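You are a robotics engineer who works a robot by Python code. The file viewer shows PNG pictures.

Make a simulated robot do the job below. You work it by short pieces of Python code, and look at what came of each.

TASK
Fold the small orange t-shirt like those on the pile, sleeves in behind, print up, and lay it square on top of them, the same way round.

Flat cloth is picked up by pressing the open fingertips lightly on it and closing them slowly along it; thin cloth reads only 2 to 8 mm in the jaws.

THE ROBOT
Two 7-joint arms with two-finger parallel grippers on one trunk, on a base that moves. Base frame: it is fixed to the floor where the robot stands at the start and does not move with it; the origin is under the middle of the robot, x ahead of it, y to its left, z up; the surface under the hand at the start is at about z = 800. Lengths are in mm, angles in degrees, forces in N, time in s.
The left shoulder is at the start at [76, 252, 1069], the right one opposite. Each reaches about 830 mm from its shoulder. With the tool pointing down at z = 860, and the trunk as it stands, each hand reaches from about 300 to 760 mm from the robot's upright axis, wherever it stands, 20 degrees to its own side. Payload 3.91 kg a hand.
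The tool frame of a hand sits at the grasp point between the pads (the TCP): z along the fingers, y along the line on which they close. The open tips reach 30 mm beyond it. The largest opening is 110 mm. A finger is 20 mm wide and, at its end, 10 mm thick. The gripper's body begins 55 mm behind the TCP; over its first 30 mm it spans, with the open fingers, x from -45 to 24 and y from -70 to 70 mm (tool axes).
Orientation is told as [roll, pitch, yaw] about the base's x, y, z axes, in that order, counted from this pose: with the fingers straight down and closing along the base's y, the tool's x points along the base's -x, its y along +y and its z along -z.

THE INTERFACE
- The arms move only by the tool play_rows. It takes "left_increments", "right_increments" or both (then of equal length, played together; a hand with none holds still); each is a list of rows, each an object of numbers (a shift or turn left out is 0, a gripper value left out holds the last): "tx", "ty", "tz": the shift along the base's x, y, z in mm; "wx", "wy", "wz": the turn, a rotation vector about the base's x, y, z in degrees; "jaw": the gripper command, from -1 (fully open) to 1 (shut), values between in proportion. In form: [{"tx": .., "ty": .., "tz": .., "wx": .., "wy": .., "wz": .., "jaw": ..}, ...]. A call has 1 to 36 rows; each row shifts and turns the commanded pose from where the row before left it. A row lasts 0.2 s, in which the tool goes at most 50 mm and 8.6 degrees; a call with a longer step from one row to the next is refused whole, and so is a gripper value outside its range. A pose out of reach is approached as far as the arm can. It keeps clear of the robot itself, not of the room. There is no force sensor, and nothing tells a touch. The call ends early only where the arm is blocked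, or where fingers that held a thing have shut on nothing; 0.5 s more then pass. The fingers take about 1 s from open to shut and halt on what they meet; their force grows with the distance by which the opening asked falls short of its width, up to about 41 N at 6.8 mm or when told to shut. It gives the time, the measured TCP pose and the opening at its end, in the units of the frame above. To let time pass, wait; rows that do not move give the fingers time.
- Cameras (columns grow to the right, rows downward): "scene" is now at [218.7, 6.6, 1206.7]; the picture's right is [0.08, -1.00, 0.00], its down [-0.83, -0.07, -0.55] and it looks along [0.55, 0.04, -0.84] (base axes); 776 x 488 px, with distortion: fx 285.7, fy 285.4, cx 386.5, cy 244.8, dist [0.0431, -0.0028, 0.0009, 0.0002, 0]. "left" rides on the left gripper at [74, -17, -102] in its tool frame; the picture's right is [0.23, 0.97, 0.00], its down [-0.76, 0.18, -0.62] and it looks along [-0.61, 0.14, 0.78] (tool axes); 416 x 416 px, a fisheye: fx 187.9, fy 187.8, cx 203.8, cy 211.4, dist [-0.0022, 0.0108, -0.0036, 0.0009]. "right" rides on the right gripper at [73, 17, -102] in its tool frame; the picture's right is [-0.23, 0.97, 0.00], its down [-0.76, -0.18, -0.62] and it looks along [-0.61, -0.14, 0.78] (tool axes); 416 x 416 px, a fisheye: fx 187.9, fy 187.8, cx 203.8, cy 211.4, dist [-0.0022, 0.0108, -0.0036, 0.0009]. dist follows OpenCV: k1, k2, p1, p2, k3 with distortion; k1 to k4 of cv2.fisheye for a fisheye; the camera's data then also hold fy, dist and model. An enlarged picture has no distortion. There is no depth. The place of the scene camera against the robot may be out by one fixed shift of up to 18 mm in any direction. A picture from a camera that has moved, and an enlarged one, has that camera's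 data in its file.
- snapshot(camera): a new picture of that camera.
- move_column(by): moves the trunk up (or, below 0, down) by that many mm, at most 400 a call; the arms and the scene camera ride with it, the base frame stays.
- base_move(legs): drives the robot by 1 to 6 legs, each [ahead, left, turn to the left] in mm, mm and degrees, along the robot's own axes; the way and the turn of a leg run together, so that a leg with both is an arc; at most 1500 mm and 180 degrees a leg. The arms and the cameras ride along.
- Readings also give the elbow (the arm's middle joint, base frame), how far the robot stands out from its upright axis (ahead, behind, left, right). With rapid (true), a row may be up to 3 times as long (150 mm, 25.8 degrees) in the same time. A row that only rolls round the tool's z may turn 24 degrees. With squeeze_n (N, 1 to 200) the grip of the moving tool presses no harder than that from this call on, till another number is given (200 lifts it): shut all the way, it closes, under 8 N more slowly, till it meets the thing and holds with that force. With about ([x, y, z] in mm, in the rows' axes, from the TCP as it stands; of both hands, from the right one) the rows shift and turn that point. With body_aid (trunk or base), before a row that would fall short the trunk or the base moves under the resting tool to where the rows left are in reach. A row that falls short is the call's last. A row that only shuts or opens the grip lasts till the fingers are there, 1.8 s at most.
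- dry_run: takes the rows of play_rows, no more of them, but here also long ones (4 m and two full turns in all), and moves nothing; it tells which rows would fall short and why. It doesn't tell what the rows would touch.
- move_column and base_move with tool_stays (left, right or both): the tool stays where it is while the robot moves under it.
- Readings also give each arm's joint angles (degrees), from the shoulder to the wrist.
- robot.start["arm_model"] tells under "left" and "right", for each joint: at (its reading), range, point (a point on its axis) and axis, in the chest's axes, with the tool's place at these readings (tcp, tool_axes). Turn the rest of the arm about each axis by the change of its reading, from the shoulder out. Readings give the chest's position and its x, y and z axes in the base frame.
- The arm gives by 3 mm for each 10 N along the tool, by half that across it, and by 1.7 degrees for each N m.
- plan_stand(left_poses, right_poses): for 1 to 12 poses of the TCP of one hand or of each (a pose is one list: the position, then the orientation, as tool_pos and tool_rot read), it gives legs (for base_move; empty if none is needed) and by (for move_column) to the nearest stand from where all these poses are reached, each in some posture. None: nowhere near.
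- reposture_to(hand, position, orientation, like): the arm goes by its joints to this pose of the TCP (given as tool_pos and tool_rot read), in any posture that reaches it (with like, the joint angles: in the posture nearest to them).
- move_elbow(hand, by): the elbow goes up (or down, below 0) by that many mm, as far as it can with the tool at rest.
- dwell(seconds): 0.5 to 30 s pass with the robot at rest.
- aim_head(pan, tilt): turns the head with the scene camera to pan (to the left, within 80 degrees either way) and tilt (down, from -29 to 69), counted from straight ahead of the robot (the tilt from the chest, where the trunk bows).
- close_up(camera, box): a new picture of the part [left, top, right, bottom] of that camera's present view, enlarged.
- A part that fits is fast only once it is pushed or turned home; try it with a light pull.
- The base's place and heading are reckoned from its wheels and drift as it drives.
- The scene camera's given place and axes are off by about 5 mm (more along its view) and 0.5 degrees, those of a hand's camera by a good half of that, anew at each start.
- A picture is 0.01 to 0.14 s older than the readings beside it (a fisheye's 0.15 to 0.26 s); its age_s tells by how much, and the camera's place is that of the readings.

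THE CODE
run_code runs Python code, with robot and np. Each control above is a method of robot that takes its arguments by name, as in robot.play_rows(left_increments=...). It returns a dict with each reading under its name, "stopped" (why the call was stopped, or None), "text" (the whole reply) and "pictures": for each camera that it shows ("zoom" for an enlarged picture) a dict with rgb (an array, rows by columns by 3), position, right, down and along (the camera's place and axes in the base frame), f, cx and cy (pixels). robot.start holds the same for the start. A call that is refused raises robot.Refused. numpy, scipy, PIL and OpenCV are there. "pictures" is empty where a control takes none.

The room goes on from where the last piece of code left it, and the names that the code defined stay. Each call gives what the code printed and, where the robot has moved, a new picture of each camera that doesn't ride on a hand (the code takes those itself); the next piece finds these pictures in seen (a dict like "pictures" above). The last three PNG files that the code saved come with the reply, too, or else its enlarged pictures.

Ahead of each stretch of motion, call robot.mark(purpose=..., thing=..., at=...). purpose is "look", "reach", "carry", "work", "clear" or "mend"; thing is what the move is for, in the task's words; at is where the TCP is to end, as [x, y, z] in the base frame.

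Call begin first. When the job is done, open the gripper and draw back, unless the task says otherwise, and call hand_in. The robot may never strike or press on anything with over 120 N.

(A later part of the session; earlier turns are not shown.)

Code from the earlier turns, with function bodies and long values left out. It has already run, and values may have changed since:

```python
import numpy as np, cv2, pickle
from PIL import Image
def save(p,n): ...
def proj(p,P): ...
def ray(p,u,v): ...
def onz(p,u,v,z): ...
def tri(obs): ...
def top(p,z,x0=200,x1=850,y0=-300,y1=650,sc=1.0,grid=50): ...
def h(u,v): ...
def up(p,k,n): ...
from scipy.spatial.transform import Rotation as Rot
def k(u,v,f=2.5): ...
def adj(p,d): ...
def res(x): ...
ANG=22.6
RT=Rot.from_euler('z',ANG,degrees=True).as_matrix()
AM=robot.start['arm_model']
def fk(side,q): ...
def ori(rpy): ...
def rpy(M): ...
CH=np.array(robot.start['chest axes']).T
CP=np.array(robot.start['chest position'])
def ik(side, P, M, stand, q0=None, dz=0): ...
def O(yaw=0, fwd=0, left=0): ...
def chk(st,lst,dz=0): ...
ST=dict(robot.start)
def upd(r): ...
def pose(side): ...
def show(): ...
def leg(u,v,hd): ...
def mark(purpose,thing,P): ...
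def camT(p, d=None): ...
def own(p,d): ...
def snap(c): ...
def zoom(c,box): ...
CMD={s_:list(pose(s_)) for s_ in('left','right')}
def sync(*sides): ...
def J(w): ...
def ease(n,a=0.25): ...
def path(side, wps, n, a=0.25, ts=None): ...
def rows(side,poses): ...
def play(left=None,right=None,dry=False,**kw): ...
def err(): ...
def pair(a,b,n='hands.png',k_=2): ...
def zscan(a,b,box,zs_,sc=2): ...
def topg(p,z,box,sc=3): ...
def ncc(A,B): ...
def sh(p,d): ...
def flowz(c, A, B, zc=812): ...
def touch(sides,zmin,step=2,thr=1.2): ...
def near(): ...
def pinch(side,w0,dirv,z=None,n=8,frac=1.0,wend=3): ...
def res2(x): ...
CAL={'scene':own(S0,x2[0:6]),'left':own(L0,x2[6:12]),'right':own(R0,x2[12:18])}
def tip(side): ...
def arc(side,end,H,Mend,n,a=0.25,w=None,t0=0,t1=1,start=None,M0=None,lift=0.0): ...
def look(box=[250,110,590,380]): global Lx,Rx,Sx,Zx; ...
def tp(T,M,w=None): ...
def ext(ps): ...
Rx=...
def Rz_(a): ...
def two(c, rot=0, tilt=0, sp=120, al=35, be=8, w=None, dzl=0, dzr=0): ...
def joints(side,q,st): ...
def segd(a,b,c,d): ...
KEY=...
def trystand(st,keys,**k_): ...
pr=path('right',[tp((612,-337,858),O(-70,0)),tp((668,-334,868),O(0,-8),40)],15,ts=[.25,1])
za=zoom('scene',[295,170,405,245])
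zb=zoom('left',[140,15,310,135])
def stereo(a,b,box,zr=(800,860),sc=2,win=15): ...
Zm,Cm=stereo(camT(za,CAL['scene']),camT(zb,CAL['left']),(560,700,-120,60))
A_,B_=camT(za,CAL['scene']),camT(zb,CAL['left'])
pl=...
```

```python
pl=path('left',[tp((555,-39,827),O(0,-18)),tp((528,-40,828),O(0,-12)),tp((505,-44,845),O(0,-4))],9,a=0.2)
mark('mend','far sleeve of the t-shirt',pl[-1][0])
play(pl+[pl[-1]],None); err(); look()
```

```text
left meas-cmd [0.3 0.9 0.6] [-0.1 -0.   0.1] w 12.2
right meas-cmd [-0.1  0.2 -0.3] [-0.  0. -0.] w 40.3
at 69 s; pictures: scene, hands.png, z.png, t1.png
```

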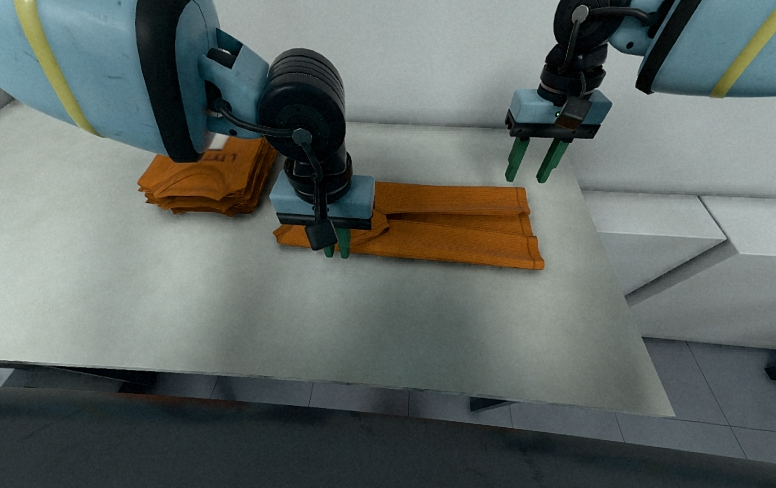

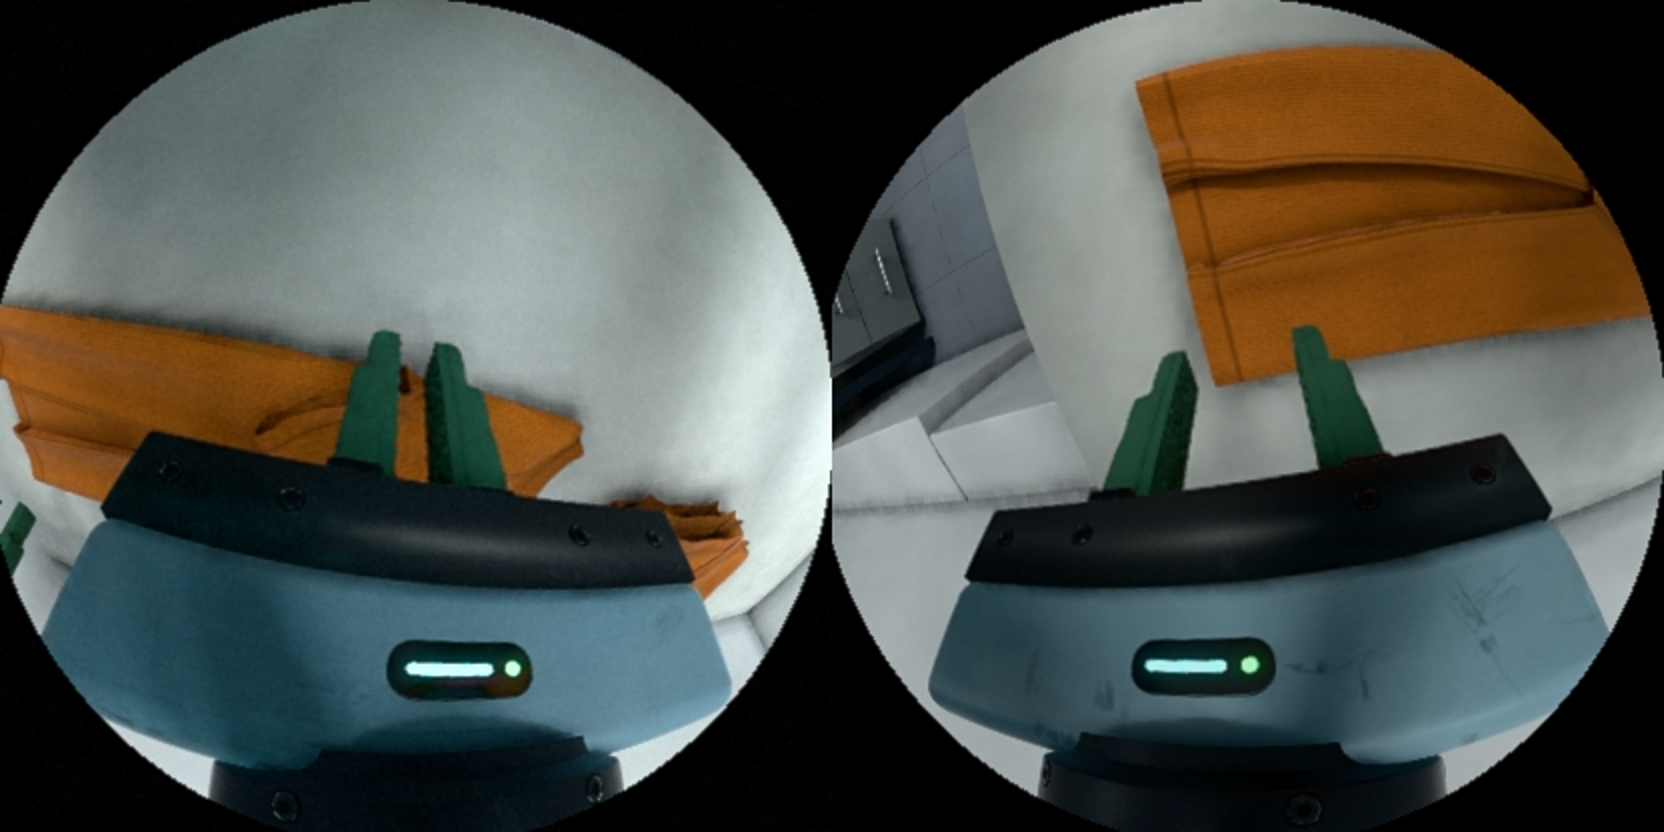

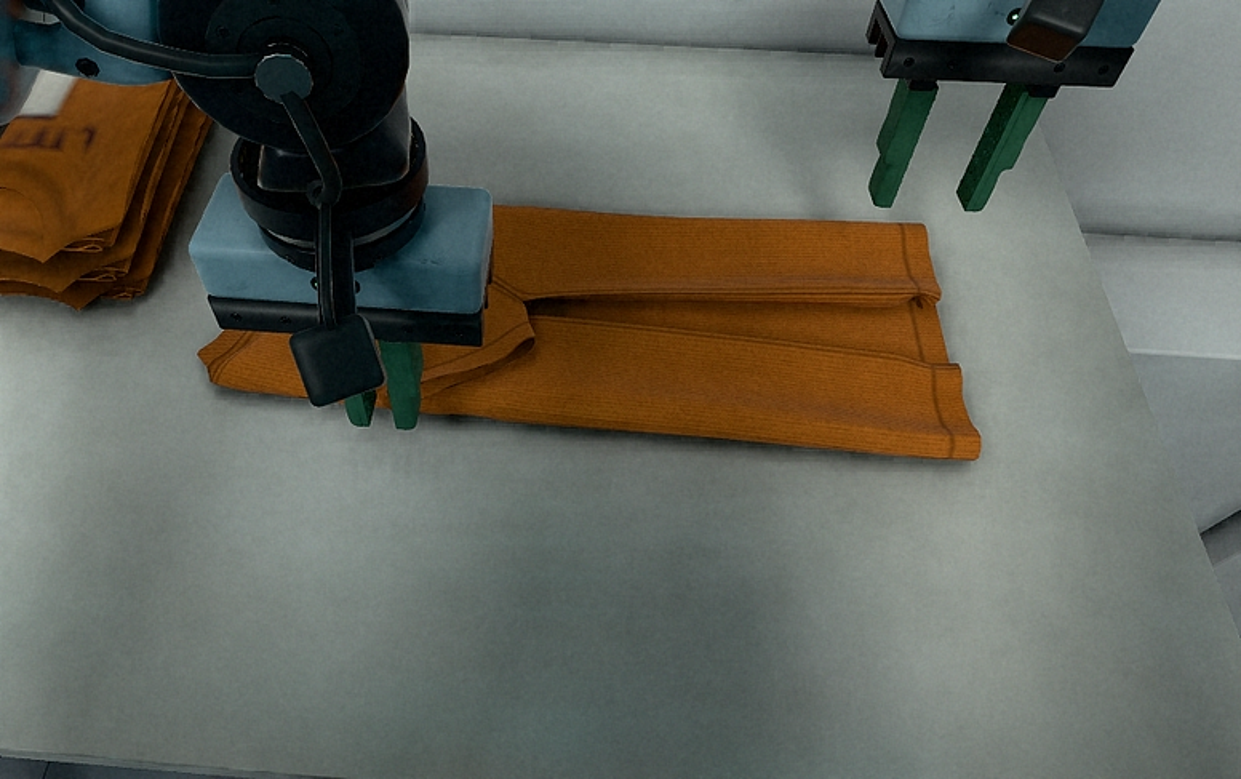

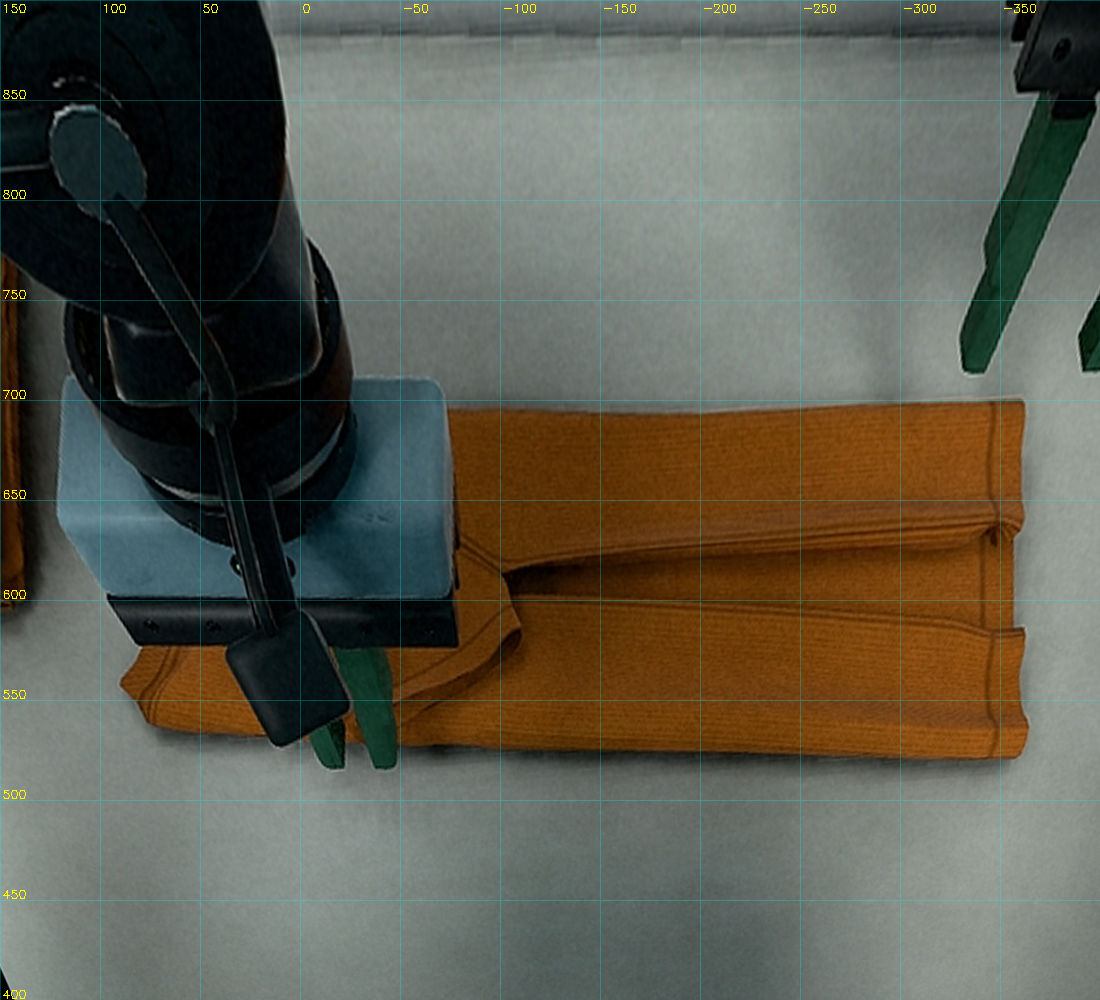

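```python
import time
def fkf(side,q):
    m=AMn[side]; Rm=np.eye(3); t=np.zeros(3); P=[];A=[]
    for i in range(7):
        p=m['p'][i]; a=m['a'][i]; P.append(Rm@p+t); A.append(Rm@a); th=np.radians(q[i]-m['at'][i]); K=m['K'][i]
        Ri=np.eye(3)+np.sin(th)*K+(1-np.cos(th))*K@K; t=t+Rm@(p-Ri@p); Rm=Rm@Ri
    return Rm@m['tcp']+t,Rm@m['T'],np.array(P),np.array(A)
AMn={}
for s_ in AM:
    a=np.array(AM[s_]['axis']); a/=np.linalg.norm(a,axis=1)[:,None]
    AMn[s_]=dict(p=np.array(AM[s_]['point']),a=a,at=np.array(AM[s_]['at']),tcp=np.array(AM[s_]['tcp']),T=np.array(AM[s_]['tool_axes']).T,K=[np.array([[0,-v[2],v[1]],[v[2],0,-v[0]],[-v[1],v[0],0]]) for v in a],rg=np.array(AM[s_]['range']))
def ikf(side,P,M,st,q0,mg=6):
    Rb=Rz_(st[2]); Pc=CH.T@(Rb.T@(np.array(P)-[st[0],st[1],0])-CP); Mc=CH.T@Rb.T@M
    lo,hi=AMn[side]['rg'].T.copy(); lo+=mg; hi-=mg; lo[3]=25; q=np.clip(np.array(q0,float),lo,hi)
    for it in range(40):
        p,Mm,Pj,A=fkf(side,q); E=Mc@Mm.T; w=Rot.from_matrix(E).as_rotvec(); e=np.r_[Pc-p,200*w]
        n=np.linalg.norm(e)
        if n<0.5: break
        Jm=np.vstack([np.cross(A,p-Pj).T,200*A.T]); free=np.ones(7,bool)
        for _ in range(3):
            Jf=Jm*free; dq=Jf.T@np.linalg.solve(Jf@Jf.T+300*np.eye(6),e*min(1,100/n)); bad=((q<=lo+1e-6)&(dq<0))|((q>=hi-1e-6)&(dq>0))
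            if not bad.any(): break
            free&=~bad
        q=np.clip(q+np.degrees(dq),lo,hi)
    return q,n
def cost(st,keys,**k_):
    out=[]
    for n in keys:
        a,b=two(*KEY[n],**k_); out.append(max(ikf('left',a[0],a[1],st,[125,20,-105,90,-100,80,70])[1],ikf('right',b[0],b[1],st,[125,20,-105,80,-80,80,-100])[1]))
    return np.array(out)
KEY['H3']=((608,25,840),0,-15); KEY['F1']=((608,-125,815),0,25); KEY['H4']=((608,80,845),0,0)
t0=time.time(); resl=[]
for u in (80,110,140,170):
  for v in (-220,-180,-140,-100):
    for hd in (-10,0,10,20):
        c=cost((u,v,hd),['H1','H3','H4','F1','F2'],al=32,be=6); resl.append((c.max(),u,v,hd,c))
resl.sort(key=lambda r:r[0]); print(time.time()-t0)
for r_ in resl[:8]: print(r_)
resl=[]
for u in (110,140,170):
  for v in (-100,-50,0,50):
    for hd in (-10,0,10,20):
        c=cost((u,v,hd),['H2','H3','H4','F1','F2','F4','P2'],al=32,be=6); resl.append((c.max(),u,v,hd,c))
resl.sort(key=lambda r:r[0])
for r_ in resl[:8]: print(r_)
```

```text
2.617238998413086
(np.float64(35.90445615388724), 140, -180, 10, array([32.1, 35.9, 32.1,  0.1,  0.5]))
(np.float64(40.551312629516225), 170, -220, 20, array([40.6,  3.4,  4.1,  0.3,  0. ]))
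(np.float64(41.97224729424643), 170, -180, 10, array([31.2, 40.8, 42. ,  0.2,  0.2]))
(np.float64(47.57630471581531), 80, -220, 20, array([47.6, 34.1, 32.8,  0.1,  2. ]))
(np.float64(52.02502111419414), 140, -100, 0, array([52. , 47.3, 44. ,  0.1,  0. ]))
(np.float64(57.59941115801263), 110, -140, 10, array([57.6, 17. , 15.6,  0.1,  0.2]))
(np.float64(64.15946822659022), 110, -180, 20, array([64.2,  0.5,  0.1,  0.3,  0.4]))
(np.float64(65.16481163766345), 170, -100, 0, array([52.8, 63.9, 65.2,  0.2,  0.3]))
(np.float64(32.35474140543769), 140, -50, 10, array([ 0.2,  0. ,  0.1, 32.4,  0.1,  0.2, 31.9]))
(np.float64(36.38474672292915), 170, -100, 20, array([ 0.3,  0.3,  0. , 36.4,  0.1,  0.2, 27.6]))
(np.float64(38.36636885223386), 170, -50, 10, array([ 0.2, 11. , 14.5, 38.4,  0.1,  0.2, 17.5]))
(np.float64(48.15534267458077), 140, -100, 20, array([ 0.2,  0.3,  0.4, 32.5,  0.1,  0.1, 48.2]))
(np.float64(49.009165573819686), 140, 0, 0, array([ 0.1,  1.8,  6.3, 28.7,  0.4,  0.2, 49. ]))
(np.float64(49.068887324975144), 110, -50, 10, array([ 0.2,  0.1,  0.2, 28. ,  0.2,  0.1, 49.1]))
(np.float64(56.195351738801165), 110, 50, 0, array([ 0.3,  0.1,  0.2, 56.2,  0.3,  0.3, 42. ]))
(np.float64(60.96959104815461), 140, 50, 0, array([ 0.2,  0.1,  0.1, 61. ,  0.2,  0.1, 26.9]))
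at 69 s; pictures: none, as the robot has not moved
```

```python
AL,BE,SP=36,10,117
def boxpts(lo,hi,n=4):
    g=[np.linspace(a,b,n) for a,b in zip(lo,hi)]; return np.array(np.meshgrid(*g)).reshape(3,-1).T
def handpts(side):
    sg=-1 if side=='left' else 1
    return np.vstack([boxpts((-45,-70,-115),(24,70,-55),7),boxpts((60,sg*17-16,-131),(100,sg*17+16,-93)),boxpts((30,-10,-155),(80,10,-125)),boxpts((-45,-45,-240),(45,45,-115),5)])
HP={s_:handpts(s_) for s_ in('left','right')}
from scipy.spatial.distance import cdist
def gap(pl,pr): return np.round([cdist(HP['left']@a[1].T+a[0],HP['right']@b[1].T+b[0]).min() for a,b in zip(pl,pr)])
def low(ps,side): return round(min((HP[side]@a[1].T+a[0])[:,2].min() for a in ps))
a,b=two((610,-332,845),0,0,SP,AL,BE,40)
pl=path('left',[tp((500,-130,880),O(75,14),40),tp((520,-250,875),O(150,30),40),a],28,ts=[.41,.82,1],a=0.15)
pr=path('right',[b],28)
print(gap(pl,pr),low(pl,'left'))
r=play(pl,pr,dry=True)
Image.fromarray(top(camT(Rx,CAL['right']),810,x0=500,x1=740,y0=-420,y1=-200,sc=3.5,grid=20)).save('t2.png')
```

```text
[179. 178. 178. 177. 177. 176. 168. 161. 154. 148. 142. 127. 116. 105.  96.  87.  80.  73.  68.  64.  60.  57.  53.  47.  41.  37.  35.  34.] 887
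left_increments 28 max step 20.8 7.7
right_increments 28 max step 1.1 0.1
left hand would fall short: row 27 (row 27: the arm would meet the robot's body; short by 11.0 mm and 3.0 degrees; the last pose is in reach with the trunk moved by 50.0 mm; with body_aid the robot looks for a place from which the rows are in reach)
at 69 s; pictures: scene, t2.png
```

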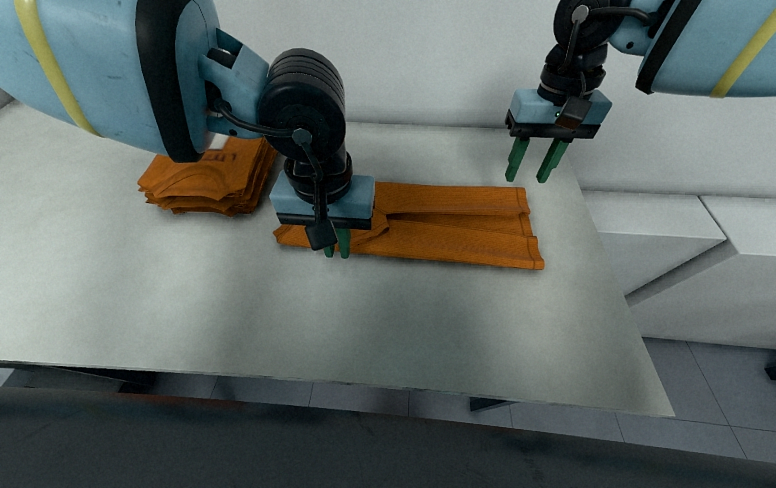

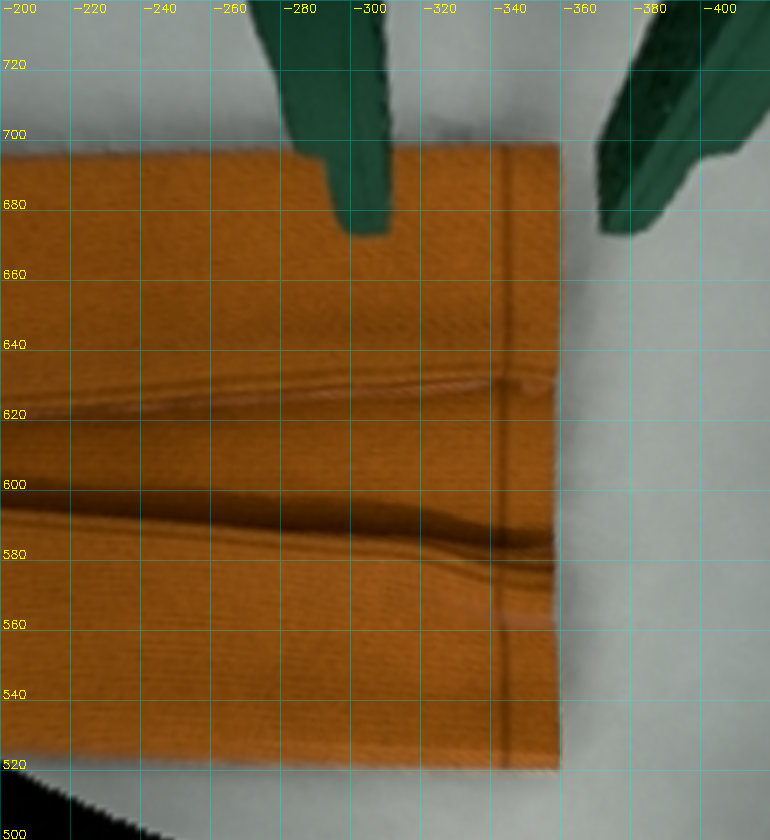

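```python
for AL,BE in ((26,20),(22,24),(30,16)):
    a,b=two((610,-333,845),0,0,SP,AL,BE,40); a2,b2=two((610,-333,808),0,0,SP,AL,BE,40)
    pl=path('left',[tp((510,-130,880),O(75,10),40),tp((525,-250,875),O(150,AL-4),40),a],28,ts=[.41,.82,1],a=0.15)+[a2]
    pr=path('right',[b],28)+[b2]
    print(AL,BE,gap(pl,pr).min()); r=play(pl,pr,dry=True)
for AL,BE in ((26,20),):
    resl=[]
    for u in (110,140,170):
      for v in (-200,-160,-120,-80):
        for hd in (10,15,20,25,30):
            c=cost((u,v,hd),['H2','H3','H4','F1','F2'],al=AL,be=BE,sp=SP); resl.append((round(c.max(),1),u,v,hd,c))
    resl.sort(key=lambda r:r[0])
    for r_ in resl[:12]: print(r_)
```

```text
26 20 30.0
left_increments 29 max step 37.0 7.6
right_increments 29 max step 37.0 0.5
left hand would fall short: row 27 (row 27: the arm would meet the robot's body; short by 9.0 mm and 3.0 degrees; no clear posture reaches the last pose from here; it does with the base -71.0 mm ahead and -71.0 to the left; it does with the tool turned by [-5.0, -13.0, -5.0] degrees about the base axes; with body_aid the robot looks for a place from which the rows are in reach)
22 24 29.0
left_increments 29 max step 37.0 7.6
right_increments 29 max step 37.0 0.7
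left hand would fall short: row 27 (row 27: the arm would meet the robot's body; short by 9.0 mm and 3.0 degrees; no clear posture reaches the last pose from here; it does with the base -71.0 mm ahead and -71.0 to the left; it does with the tool turned by [-5.0, -14.0, -4.0] degrees about the base axes; with body_aid the robot looks for a place from which the rows are in reach)
30 16 32.0
left_increments 29 max step 37.0 7.6
right_increments 29 max step 37.0 0.4
left hand would fall short: row 27 (row 27: the arm would meet the robot's body; short by 8.0 mm and 2.0 degrees; the last pose is in reach with the trunk moved by 50.0 mm; with body_aid the robot looks for a place from which the rows are in reach)
(np.float64(0.3), 170, -200, 25, array([0.1, 0.3, 0.1, 0.2, 0.2]))
(np.float64(0.5), 140, -160, 20, array([0.1, 0.3, 0.5, 0.4, 0.4]))
(np.float64(0.5), 170, -160, 20, array([0.1, 0.5, 0.1, 0.2, 0.2]))
(np.float64(1.2), 140, -200, 25, array([0.2, 0.7, 1.2, 0.2, 0.4]))
(np.float64(1.8), 170, -200, 30, array([0.1, 0.3, 0.1, 1.8, 0.1]))
(np.float64(2.2), 140, -200, 30, array([0.1, 0.2, 0.3, 2.2, 0.1]))
(np.float64(4.3), 140, -120, 15, array([0.1, 0.3, 0.3, 4.3, 0.4]))
(np.float64(5.3), 110, -200, 30, array([0.1, 0.4, 0.2, 5.3, 0.4]))
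(np.float64(7.2), 170, -160, 15, array([0.1, 5.9, 7.2, 0.4, 0. ]))
(np.float64(7.5), 170, -200, 20, array([0.1, 3.7, 7.5, 0.3, 0.4]))
(np.float64(8.3), 170, -120, 15, array([0.1, 0.7, 2.4, 8.3, 0.2]))
(np.float64(9.2), 110, -120, 15, array([0.1, 9. , 9.2, 2.2, 0.2]))
at 69 s; pictures: scene
```

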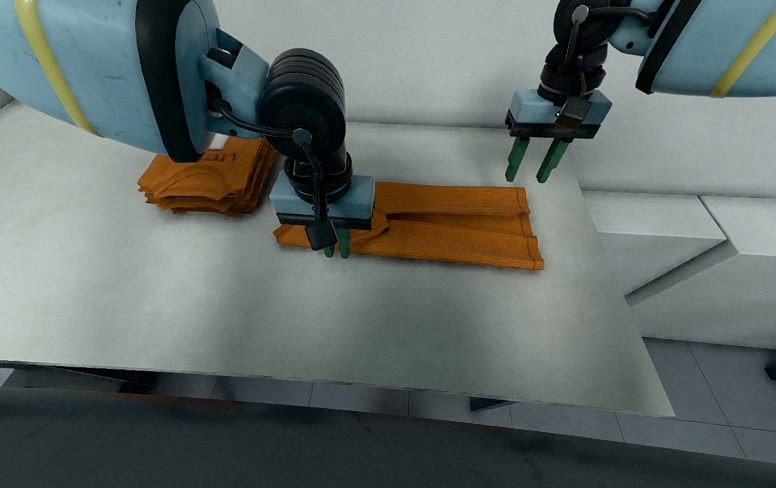

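```python
def tst(AL,BE,SP,dR=(0,0,0),c=(610,-333),yl=180,yr=0):
    a=tp((c[0]-SP/2,c[1],845),O(yl,AL),40); b=tp(np.array((c[0]+SP/2,c[1],845))+dR,O(yr,-BE),40)
    a2=(a[0]-[0,0,37],a[1],40); b2=(b[0]-[0,0,37],b[1],40)
    pl=path('left',[tp((510,-130,880),O(yl*.42,10),40),tp((515,-250,875),O(yl*.83,AL-4),40),a],28,ts=[.41,.82,1],a=0.15)+[a2]
    pr=path('right',[b],28)+[b2]
    r=robot.dry_run(left_increments=rows('left',pl),right_increments=rows('right',pr)); print((AL,BE,SP,dR,yl,yr),gap(pl,pr).min(),r['text'][:150])
tst(36,10,117,(40,-120,0)); tst(26,20,117,(40,-120,0)); tst(36,20,117); tst(36,25,130); tst(42,20,130); tst(20,10,117,yl=0,yr=-180); tst(30,0,125,yl=0,yr=-180); tst(36,5,125,yl=180,yr=-180); tst(36,10,125,yl=0,yr=0)
```

```text
(36, 10, 117, (40, -120, 0), 180, 0) 115.0 left hand would fall short: row 27 (row 27: the arm would meet the robot's body; short by 10.0 mm and 3.0 degrees; the last pose is in reach with the 
(26, 20, 117, (40, -120, 0), 180, 0) 112.0 left hand would fall short: row 27 (row 27: the arm would meet the robot's body; short by 10.0 mm and 3.0 degrees; the last pose is in reach with the 
(36, 20, 117, (0, 0, 0), 180, 0) 57.0 left hand would fall short: row 27 (row 27: the arm would meet the robot's body; short by 10.0 mm and 3.0 degrees; the last pose is in reach with the 
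(36, 25, 130, (0, 0, 0), 180, 0) 83.0 left hand would fall short: row 27 (row 27: the arm would meet the robot's body; short by 11.0 mm and 3.0 degrees; the last pose is in reach with the 
(42, 20, 130, (0, 0, 0), 180, 0) 87.0 left hand would fall short: row 27 (row 27: the arm would meet the robot's body; short by 11.0 mm and 3.0 degrees; the last pose is in reach with the 
(20, 10, 117, (0, 0, 0), 0, -180) 74.0 left hand would fall short: row 27 (row 27: the arm would meet the robot's body; short by 11.0 mm and 0.0 degrees; no clear posture reaches the last p
(30, 0, 125, (0, 0, 0), 0, -180) 84.0 left hand would fall short: row 27 (row 27: the arm would meet the robot's body; short by 11.0 mm and 0.0 degrees; the last pose is in reach with the 
(36, 5, 125, (0, 0, 0), 180, -180) 85.0 left hand would fall short: row 27 (row 27: the arm would meet the robot's body; short by 11.0 mm and 3.0 degrees; the last pose is in reach with the 
(36, 10, 125, (0, 0, 0), 0, 0) 75.0 left hand would fall short: row 27 (row 27: the arm would meet the robot's body; short by 11.0 mm and 0.0 degrees; the last pose is in reach with the
at 69 s; pictures: scene
```

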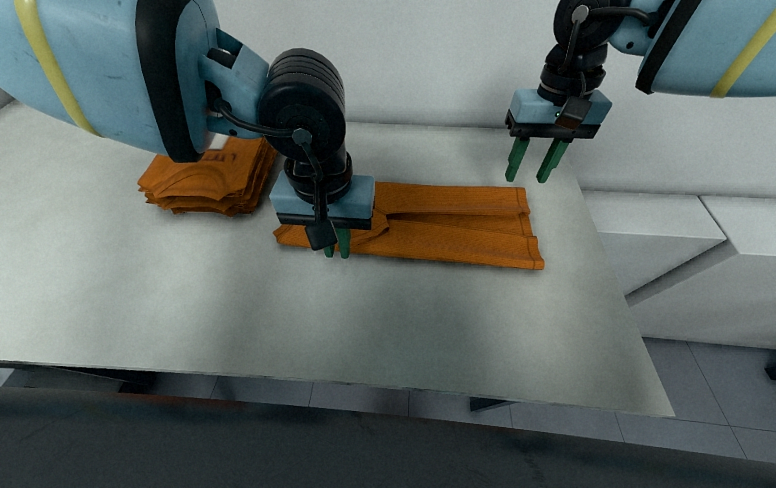

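```python
import re
def lim(u,z,M,tag=''):
    pl=path('left',[tp((u,-200,z),M,40)],24,a=0)+[tp((u,v,z),M,40) for v in range(-220,-460,-20)]
    r=robot.dry_run(left_increments=rows('left',pl)); m=re.search(r'row (\d+)',r['text'])
    print(tag,u,z,(-200-20*(int(m.group(1))-24)) if m else None,r['text'][:230])
lim(550,845,O(180,36),'a'); lim(500,845,O(180,36),'b'); lim(450,845,O(180,10),'c'); lim(550,845,O(0,30),'d'); lim(550,845,O(180,36,-15),'e'); lim(550,900,O(180,36),'f')
```

```text
a 550 845 -340 left hand would fall short: row 31, 32, 33, 34, 35, 36 (row 31: the arm would meet the robot's body; short by 20.0 mm and 0.0 degrees; no clear posture reaches the last pose from here; it does with the base 0.0 mm ahead and -200.0
b 500 845 -320 left hand would fall short: row 30, 31, 32, 33, 34, 35, 36 (row 30: the arm would meet the robot's body; short by 10.0 mm and 0.0 degrees; no clear posture reaches the last pose from here; it does with the base -141.0 mm ahead and
c 450 845 -340 left hand would fall short: row 31, 32, 33, 34, 35, 36 (row 31: the arm would meet the robot's body; short by 20.0 mm and 0.0 degrees; no clear posture reaches the last pose from here; it does with the base 0.0 mm ahead and -200.0
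d 550 845 -340 left hand would fall short: row 31, 32, 33, 34, 35, 36 (row 31: the arm would meet the robot's body; short by 20.0 mm and 0.0 degrees; no clear posture reaches the last pose from here; it does with the base 0.0 mm ahead and -200.0
e 550 845 -60 left hand would fall short: row 17, 18, 19, 20, 21, 22, 23, 24, 25, 26, 27, 28, 29, 30, 31, 32, 33, 34, 35, 36 (row 17: the arm would meet the robot's body; short by 6.0 mm and 7.0 degrees; no clear posture reaches the last pose f
f 550 900 -320 left hand would fall short: row 30, 31, 32, 33, 34, 35, 36 (row 30: the arm would meet the robot's body; short by 10.0 mm and 0.0 degrees; no clear posture reaches the last pose from here; it does with the base 0.0 mm ahead and -2
at 69 s; pictures: scene
```

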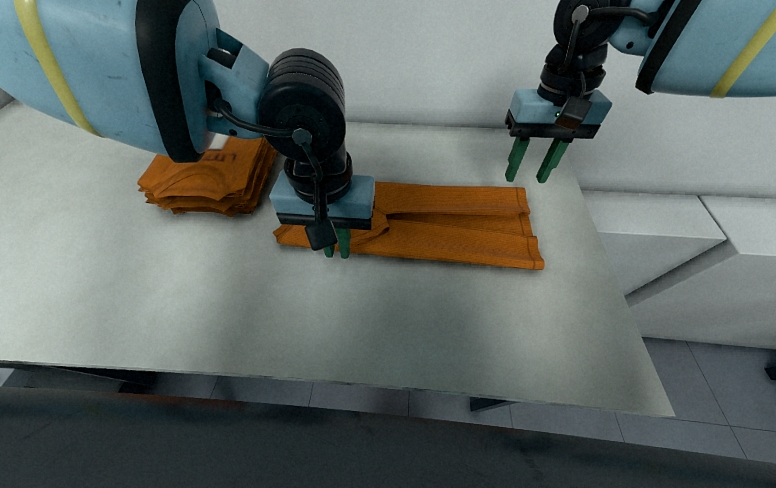

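```python
def bp(p): return [float(v) for v in np.r_[RT@p[0],rpy(RT@p[1])]]
def pstand(keys,**k_):
    ps=[two(*KEY[n],**k_) for n in keys]
    r=robot.plan_stand(left_poses=[bp(p[0]) for p in ps],right_poses=[bp(p[1]) for p in ps]); print(keys,k_,r['text'] if r else None); return r
KEY['H1']=((610,-333,808),0,0)
for kk in (dict(al=32,be=15,sp=120),):
    pstand(['H1'],**kk); pstand(['H1','H2'],**kk); pstand(['H1','H2','H3'],**kk); pstand(['H2','H3','H4'],**kk); pstand(['H2','H3','H4','F1','F2'],**kk); pstand(['F1','F2'],**kk); pstand(['F4','P2','P3'],**kk); pstand(['F1','F2','F3','F4','P2'],**kk)
```

```text
['H1'] {'al': 32, 'be': 15, 'sp': 120} legs: [[75.0, -75.0, 0.0]]
by: -100.0
['H1', 'H2'] {'al': 32, 'be': 15, 'sp': 120} legs: None
by: None
['H1', 'H2', 'H3'] {'al': 32, 'be': 15, 'sp': 120} legs: None
by: None
['H2', 'H3', 'H4'] {'al': 32, 'be': 15, 'sp': 120} legs: [[150.0, 0.0, 0.0], [0.0, 0.0, 30.0]]
by: 100.0
['H2', 'H3', 'H4', 'F1', 'F2'] {'al': 32, 'be': 15, 'sp': 120} legs: None
by: None
['F1', 'F2'] {'al': 32, 'be': 15, 'sp': 120} legs: [[75.0, 0.0, 0.0], [0.0, 0.0, 15.0]]
by: 0.0
['F4', 'P2', 'P3'] {'al': 32, 'be': 15, 'sp': 120} legs: [[225.0, 75.0, 0.0], [0.0, 0.0, 15.0]]
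by: 100.0
['F1', 'F2', 'F3', 'F4', 'P2'] {'al': 32, 'be': 15, 'sp': 120} legs: None
by: None
at 69 s; pictures: scene
```

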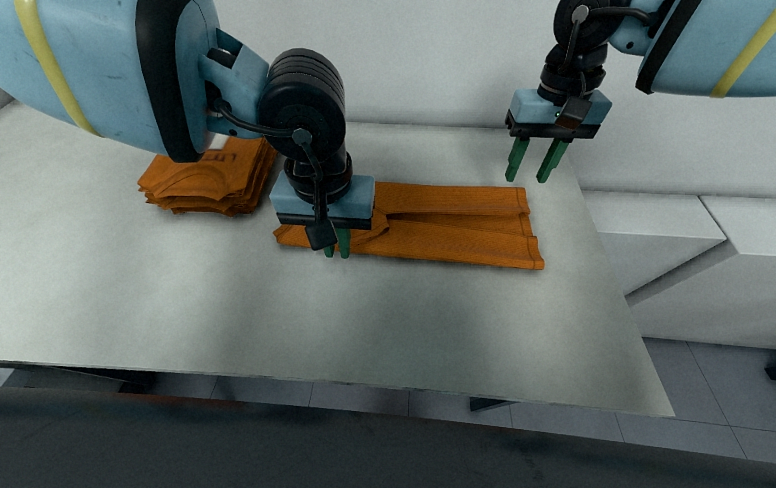

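```python
CFG={'C0':dict(yl=180,yr=0,al=30,be=17,sp=120),'C1':dict(yl=180,yr=-180,al=18,be=5,sp=122),'C2':dict(yl=0,yr=-180,al=10,be=3,sp=120)}
def two(c,rot=0,tilt=0,sp=120,al=35,be=8,w=None,yl=180,yr=0,dl=(0,0,0),dr=(0,0,0)):
    Q=Rz_(rot); ML=Q@O(yl,al,tilt); MR=Q@O(yr,-be,tilt); c=np.array(c,float)
    return tp(c+Q@[-sp/2,0,0]+dl,ML,w),tp(c+Q@[sp/2,0,0]+dr,MR,w)
def cur_stand():
    b=ST['robot x, y, heading']; p=RT.T@[b[0],b[1],0]; return (p[0],p[1],b[2]-ANG)
def xf(p,st):
    c=cur_stand(); Q=Rz_(c[2]-st[2]); return (Q@(p[0]-[st[0],st[1],0])+[c[0],c[1],0],Q@p[1],None)
def vtest(st,keys,cfg,verbose=False):
    # dry run of key poses as if standing at st; starts through a neutral pose ahead of the robot
    c=cur_stand(); ps=[two(*(KEY[n] if isinstance(n,str) else n),**cfg) for n in keys]
    pl=[xf(p[0],st) for p in ps]; pr=[xf(p[1],st) for p in ps]
    r0=(KEY[keys[0]] if isinstance(keys[0],str) else keys[0])[1]-st[2]
    nl=[tp((c[0]+470,c[1]+170,900),O((cfg['yl']+r0)*f,0)) for f in(.5,1)]; nr=[tp((c[0]+520,c[1]-170,900),O((cfg['yr']+r0)*f,0)) for f in(.5,1)]
    r=robot.dry_run(left_increments=rows('left',nl+pl),right_increments=rows('right',nr+pr)); t=r['text']
    if verbose: print(t)
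    if 'every row' in t: return 'ok'
    out=[]
    for m in re.finditer(r'(left|right) hand would fall short: row ([\d, ]+) \(row \d+: ([^;]*); short by ([\d.]+)',t):
        i=int(m.group(2).split(',')[0])-3; out.append('%s:%s:%s:%s'%(m.group(1)[0],keys[i] if i>=0 else 'pre',m.group(3)[-10:],m.group(4)))
    return ' '.join(out) or t
for n in CFG: print(n,gap(*[[p] for p in two((0,0,0),**CFG[n])]))
KEY['H2']=((610,-130,955),0,-8)
t0=time.time()
for n in CFG:
    for st in [(77,-200,0),(110,-200,0),(77,-230,10)]:
        print(n,st,vtest(st,['H1','H2'],CFG[n]))
print(time.time()-t0)
```

```text
C0 [37.]
C1 [33.]
C2 [50.]
C0 (77, -200, 0) r:H2:bot's body:102.0
C0 (110, -200, 0) r:H2:bot's body:61.0
C0 (77, -230, 10) r:H2: stretched:32.0
C1 (77, -200, 0) r:H2:bot's body:61.0
C1 (110, -200, 0) r:H2:bot's body:21.0
C1 (77, -230, 10) ok
C2 (77, -200, 0) r:H2:bot's body:53.0
C2 (110, -200, 0) r:H2:bot's body:11.0
C2 (77, -230, 10) ok
6.574459552764893
at 69 s; pictures: scene
```

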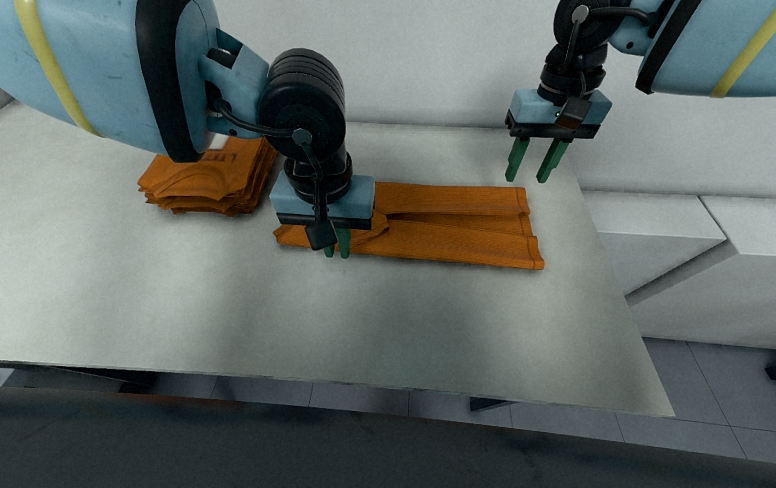

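```python
KEY.update({'H3':((610,25,840),0,-15),'H4':((610,75,845),0,0),'F1':((610,-125,815),0,22),'F2':((600,30,1035),0,12),'F3':((520,120,1035),-45,10),'F4':((545,222,1035),-90,10),'P2':((772,222,890),-90,-3),'P3':((800,222,900),-90,0)})
t0=time.time()
for n in ('C1','C0'):
    for st in [(120,-230,10),(150,-230,15),(150,-260,20),(150,-200,10)]:
        print(n,st,'A',vtest(st,['H1','H2'],CFG[n]))
    for st in [(120,-130,15),(150,-130,15),(150,-160,20),(150,-130,20),(150,-90,15),(170,-180,25),(150,-60,10),(150,-20,5)]:
        print(n,st,'B',vtest(st,['H2','H3','H4','F1','F2'],CFG[n]))
    for st in [(150,220,0),(180,220,0),(170,280,-10),(170,150,10),(170,340,-20)]:
        print(n,st,'C',vtest(st,['F4','P2','P3'],CFG[n]))
print(time.time()-t0)
```

```text
C1 (120, -230, 10) A ok
C1 (150, -230, 15) A l:H1:bot's body:11.0
C1 (150, -260, 20) A l:H1:bot's body:11.0
C1 (150, -200, 10) A l:H1:bot's body:12.0
C1 (120, -130, 15) B ok
C1 (150, -130, 15) B ok
C1 (150, -160, 20) B ok
C1 (150, -130, 20) B l:F1:bot's body:11.0
C1 (150, -90, 15) B l:F1:bot's body:21.0
C1 (170, -180, 25) B ok
C1 (150, -60, 10) B l:F1:bot's body:21.0
C1 (150, -20, 5) B l:F1:bot's body:32.0
C1 (150, 220, 0) C r:F4:bot's body:14.0
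C1 (180, 220, 0) C r:F4: shoulder):37.0
C1 (170, 280, -10) C ok
C1 (170, 150, 10) C r:F4: shoulder):102.0
C1 (170, 340, -20) C r:P3:bot's body:26.0
C0 (120, -230, 10) A ok
C0 (150, -230, 15) A l:H1:bot's body:11.0
C0 (150, -260, 20) A l:H1:bot's body:11.0
C0 (150, -200, 10) A l:H1:bot's body:12.0
C0 (120, -130, 15) B r:H3:bot's body:17.0
C0 (150, -130, 15) B ok
C0 (150, -160, 20) B ok
C0 (150, -130, 20) B l:F1:bot's body:11.0
C0 (150, -90, 15) B l:F1:bot's body:21.0
C0 (170, -180, 25) B ok
C0 (150, -60, 10) B l:F1:bot's body:20.0
C0 (150, -20, 5) B l:F1:bot's body:32.0
C0 (150, 220, 0) C ok
C0 (180, 220, 0) C ok
C0 (170, 280, -10) C ok
C0 (170, 150, 10) C ok
C0 (170, 340, -20) C r:P3: stretched:10.0
15.804062366485596
at 69 s; pictures: scene
```

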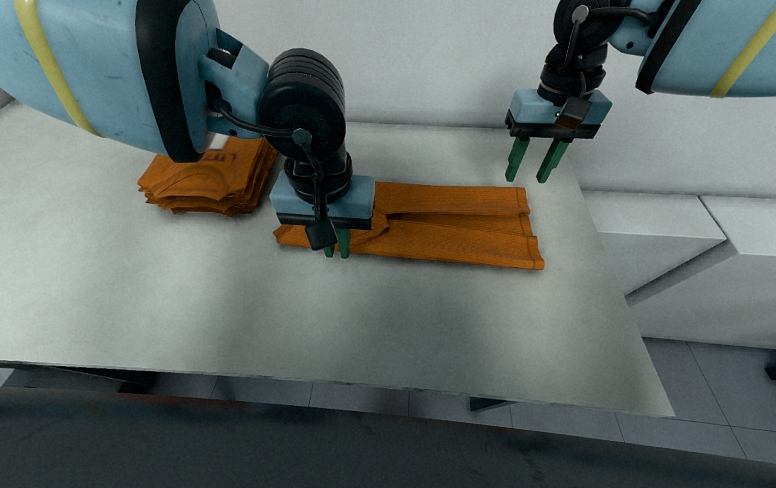

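```python
for st in [(120,-240,8),(115,-235,9)]: print(st,vtest(st,['H1','H2'],CFG['C0']))
mark('reach','hem of the t-shirt',CMD['right'][0])
r=upd(robot.base_move(legs=[leg(118,-238,9)],tool_stays='right')); print(r['stopped']); show(); sync()
look([200,110,620,420])
```

```text
(120, -240, 8) r:H2:bot's body:17.0
(115, -235, 9) r:H2:bot's body:8.0
None
left [526.7 -72.6 875.4] z [-0.07, -0.01, -1.0] rpyT [-0.1  4.   9.1] w 12.2 [141.9, 28.4, -113.8, 114.6, -74.9, 71.0, -100.6]
right [ 671.4 -334.1  898.4] z [-0.14, -0.0, -0.99] rpyT [-0.2  8.   0. ] w 40.3 [136.5, 33.8, -108.3, 91.8, -70.8, 83.7, -117.1]
base T [ 119.  -238.9] 9.1 t 71.4 stopped None chest [251.4, -146.5, 1079.9]
at 71 s; pictures: scene, hands.png, z.png, t1.png
```

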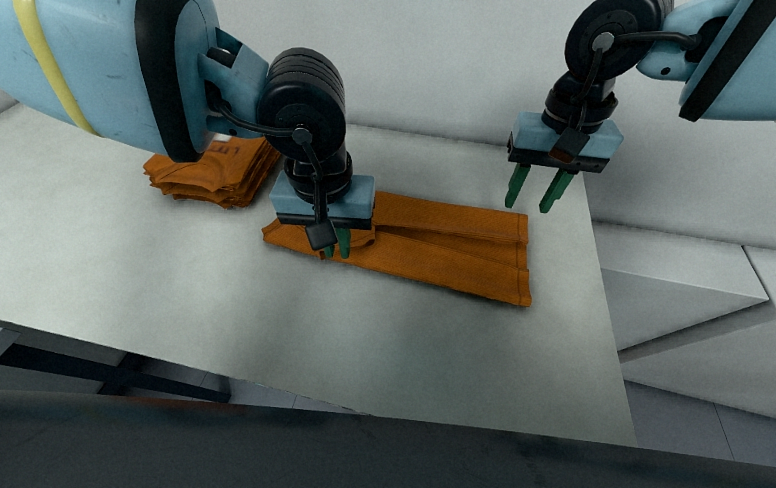

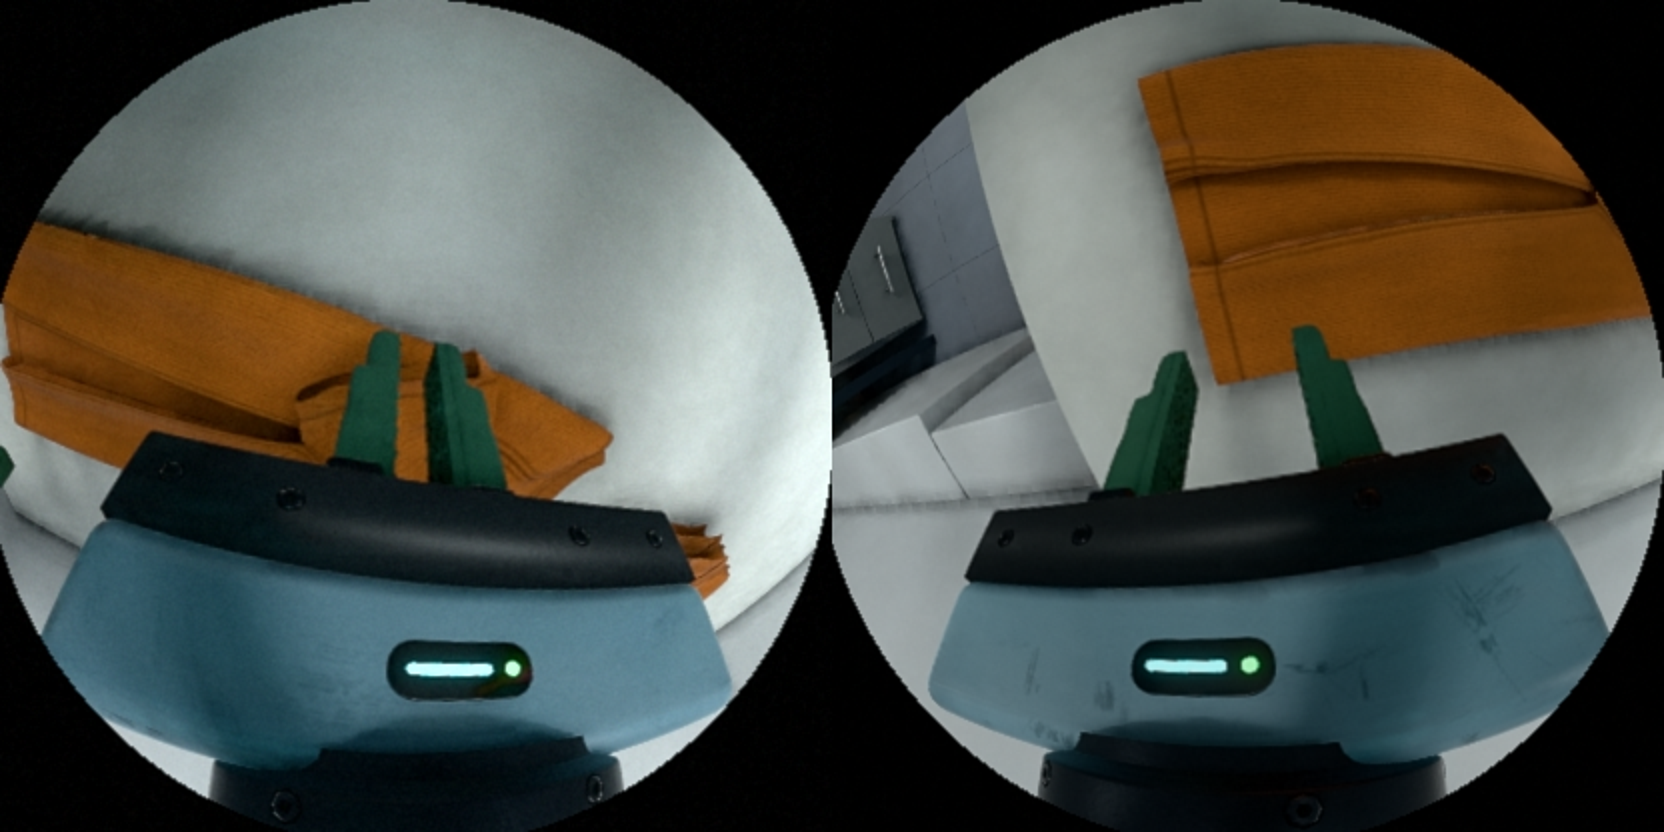

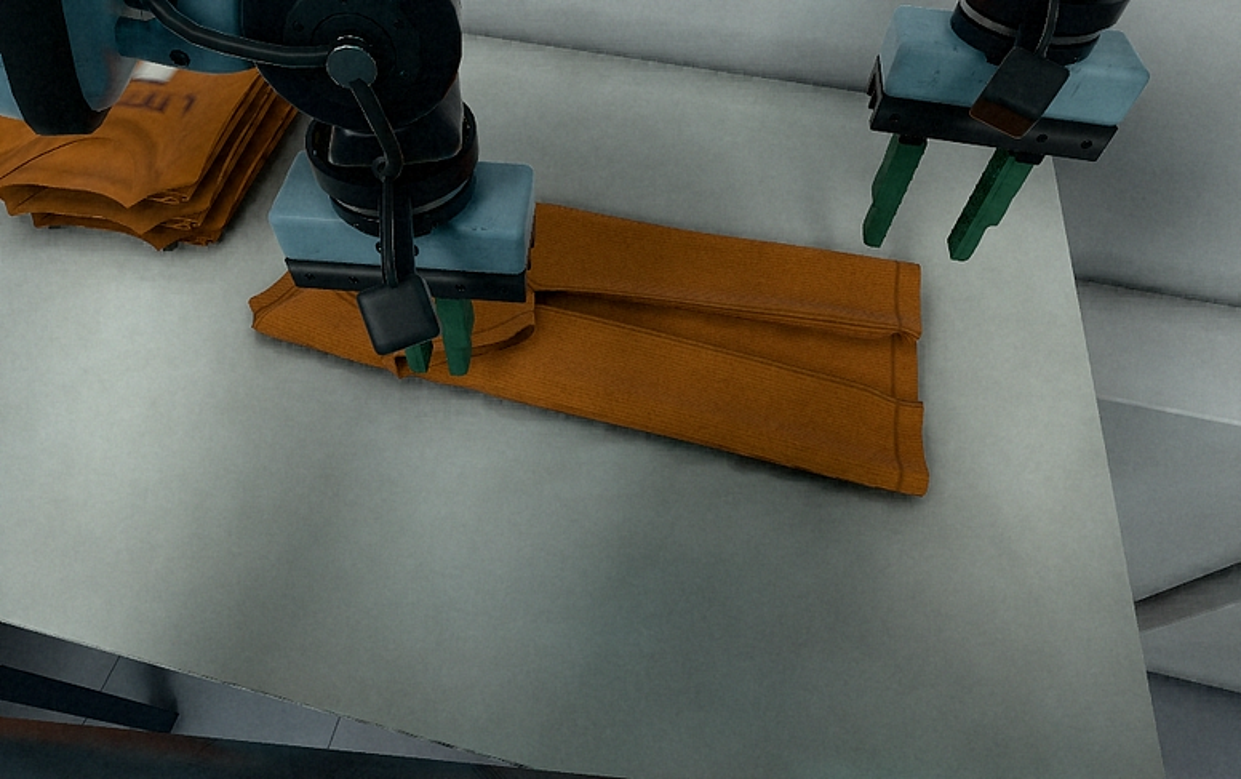

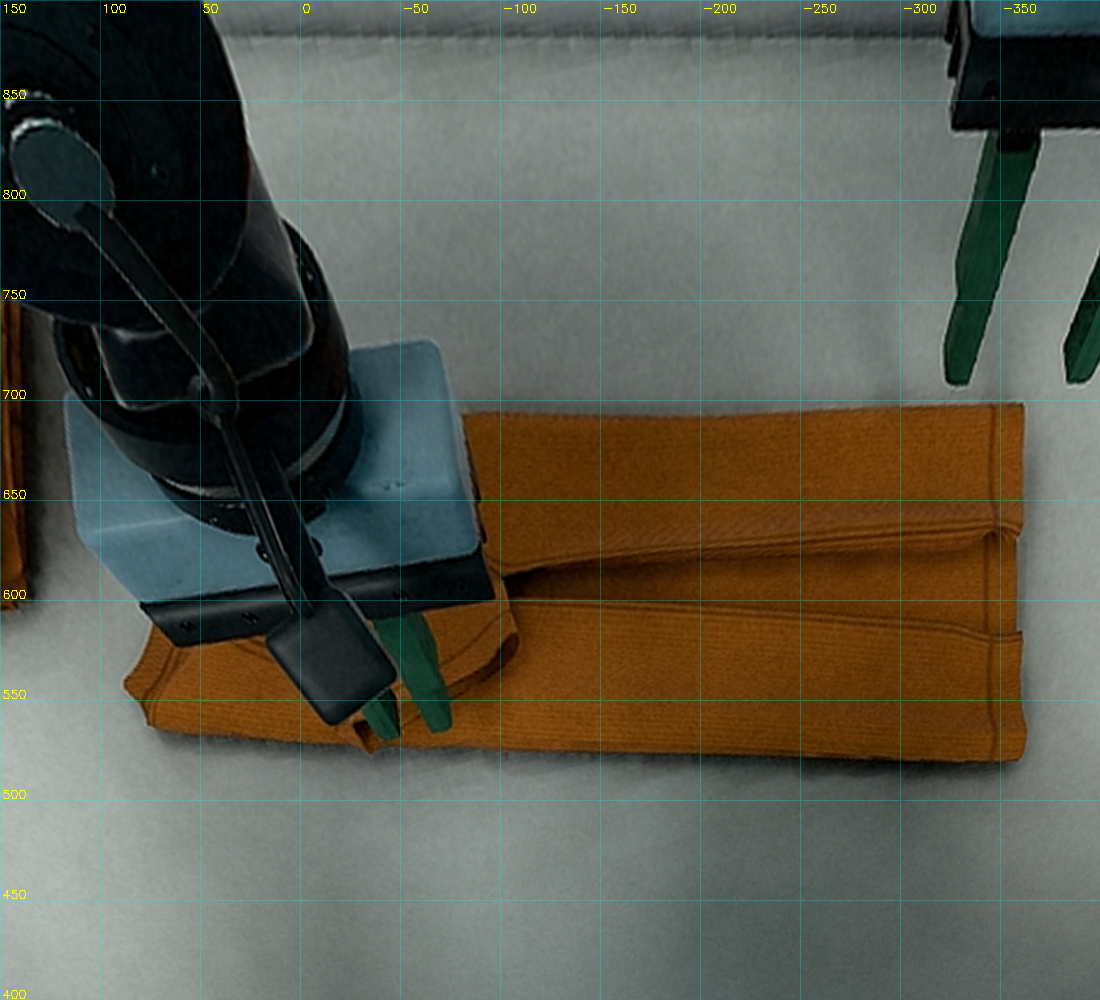

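```python
C0=CFG['C0']
a,b=two((609,-331,836),0,0,w=44,**C0)
pl=path('left',[tp((505,-150,875),O(80,12),44),tp((520,-260,872),O(152,26),44),a],26,ts=[.41,.83,1],a=0.15)
pr=path('right',[b],26)
print(gap(pl,pr).min()); r=play(pl,pr,dry=True)
if 'every row' in r['text']:
    mark('reach','hem of the t-shirt',pl[-1][0])
    play(pl+[pl[-1]],pr+[pr[-1]]); err(); show()
    Lx=snap('left');Rx=snap('right'); pair(Lx,Rx); Zx=zoom('scene',[200,110,620,420]); up(Zx,1.6,'z.png')
    Image.fromarray(np.hstack([top(camT(Lx,CAL['left']),812,x0=490,x1=730,y0=-420,y1=-220,sc=3.5,grid=20),top(camT(Rx,CAL['right']),812,x0=490,x1=730,y0=-420,y1=-220,sc=3.5,grid=20)])).save('t2.png')
```

```text
37.0
left_increments 26 max step 22.7 7.8
right_increments 26 max step 1.7 0.4
every row is in reach
left meas-cmd [ 0.4 -0.3 -0.6] [-0.  -0.   0.1] w 44.2
right meas-cmd [-0.5  0.4  0.5] [ 0.  -0.1  0.1] w 44.2
left [ 534.4 -331.3  861.4] z [0.5, 0.0, -0.87] rpyT [   0.    30.  -179.9] w 44.2 [120.5, -12.0, -96.4, 100.8, -121.4, 92.0, 105.1]
right [ 677.3 -330.6  865.2] z [-0.29, -0.0, -0.96] rpyT [-0.  16.9  0.1] w 44.2 [130.7, 30.2, -107.9, 82.1, -65.9, 87.1, -123.3]
base T [ 119.1 -238.9] 9.1 t 77.7 stopped None chest [251.7, -146.5, 1079.4]
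at 78 s; pictures: scene, hands.png, z.png, t2.png
```

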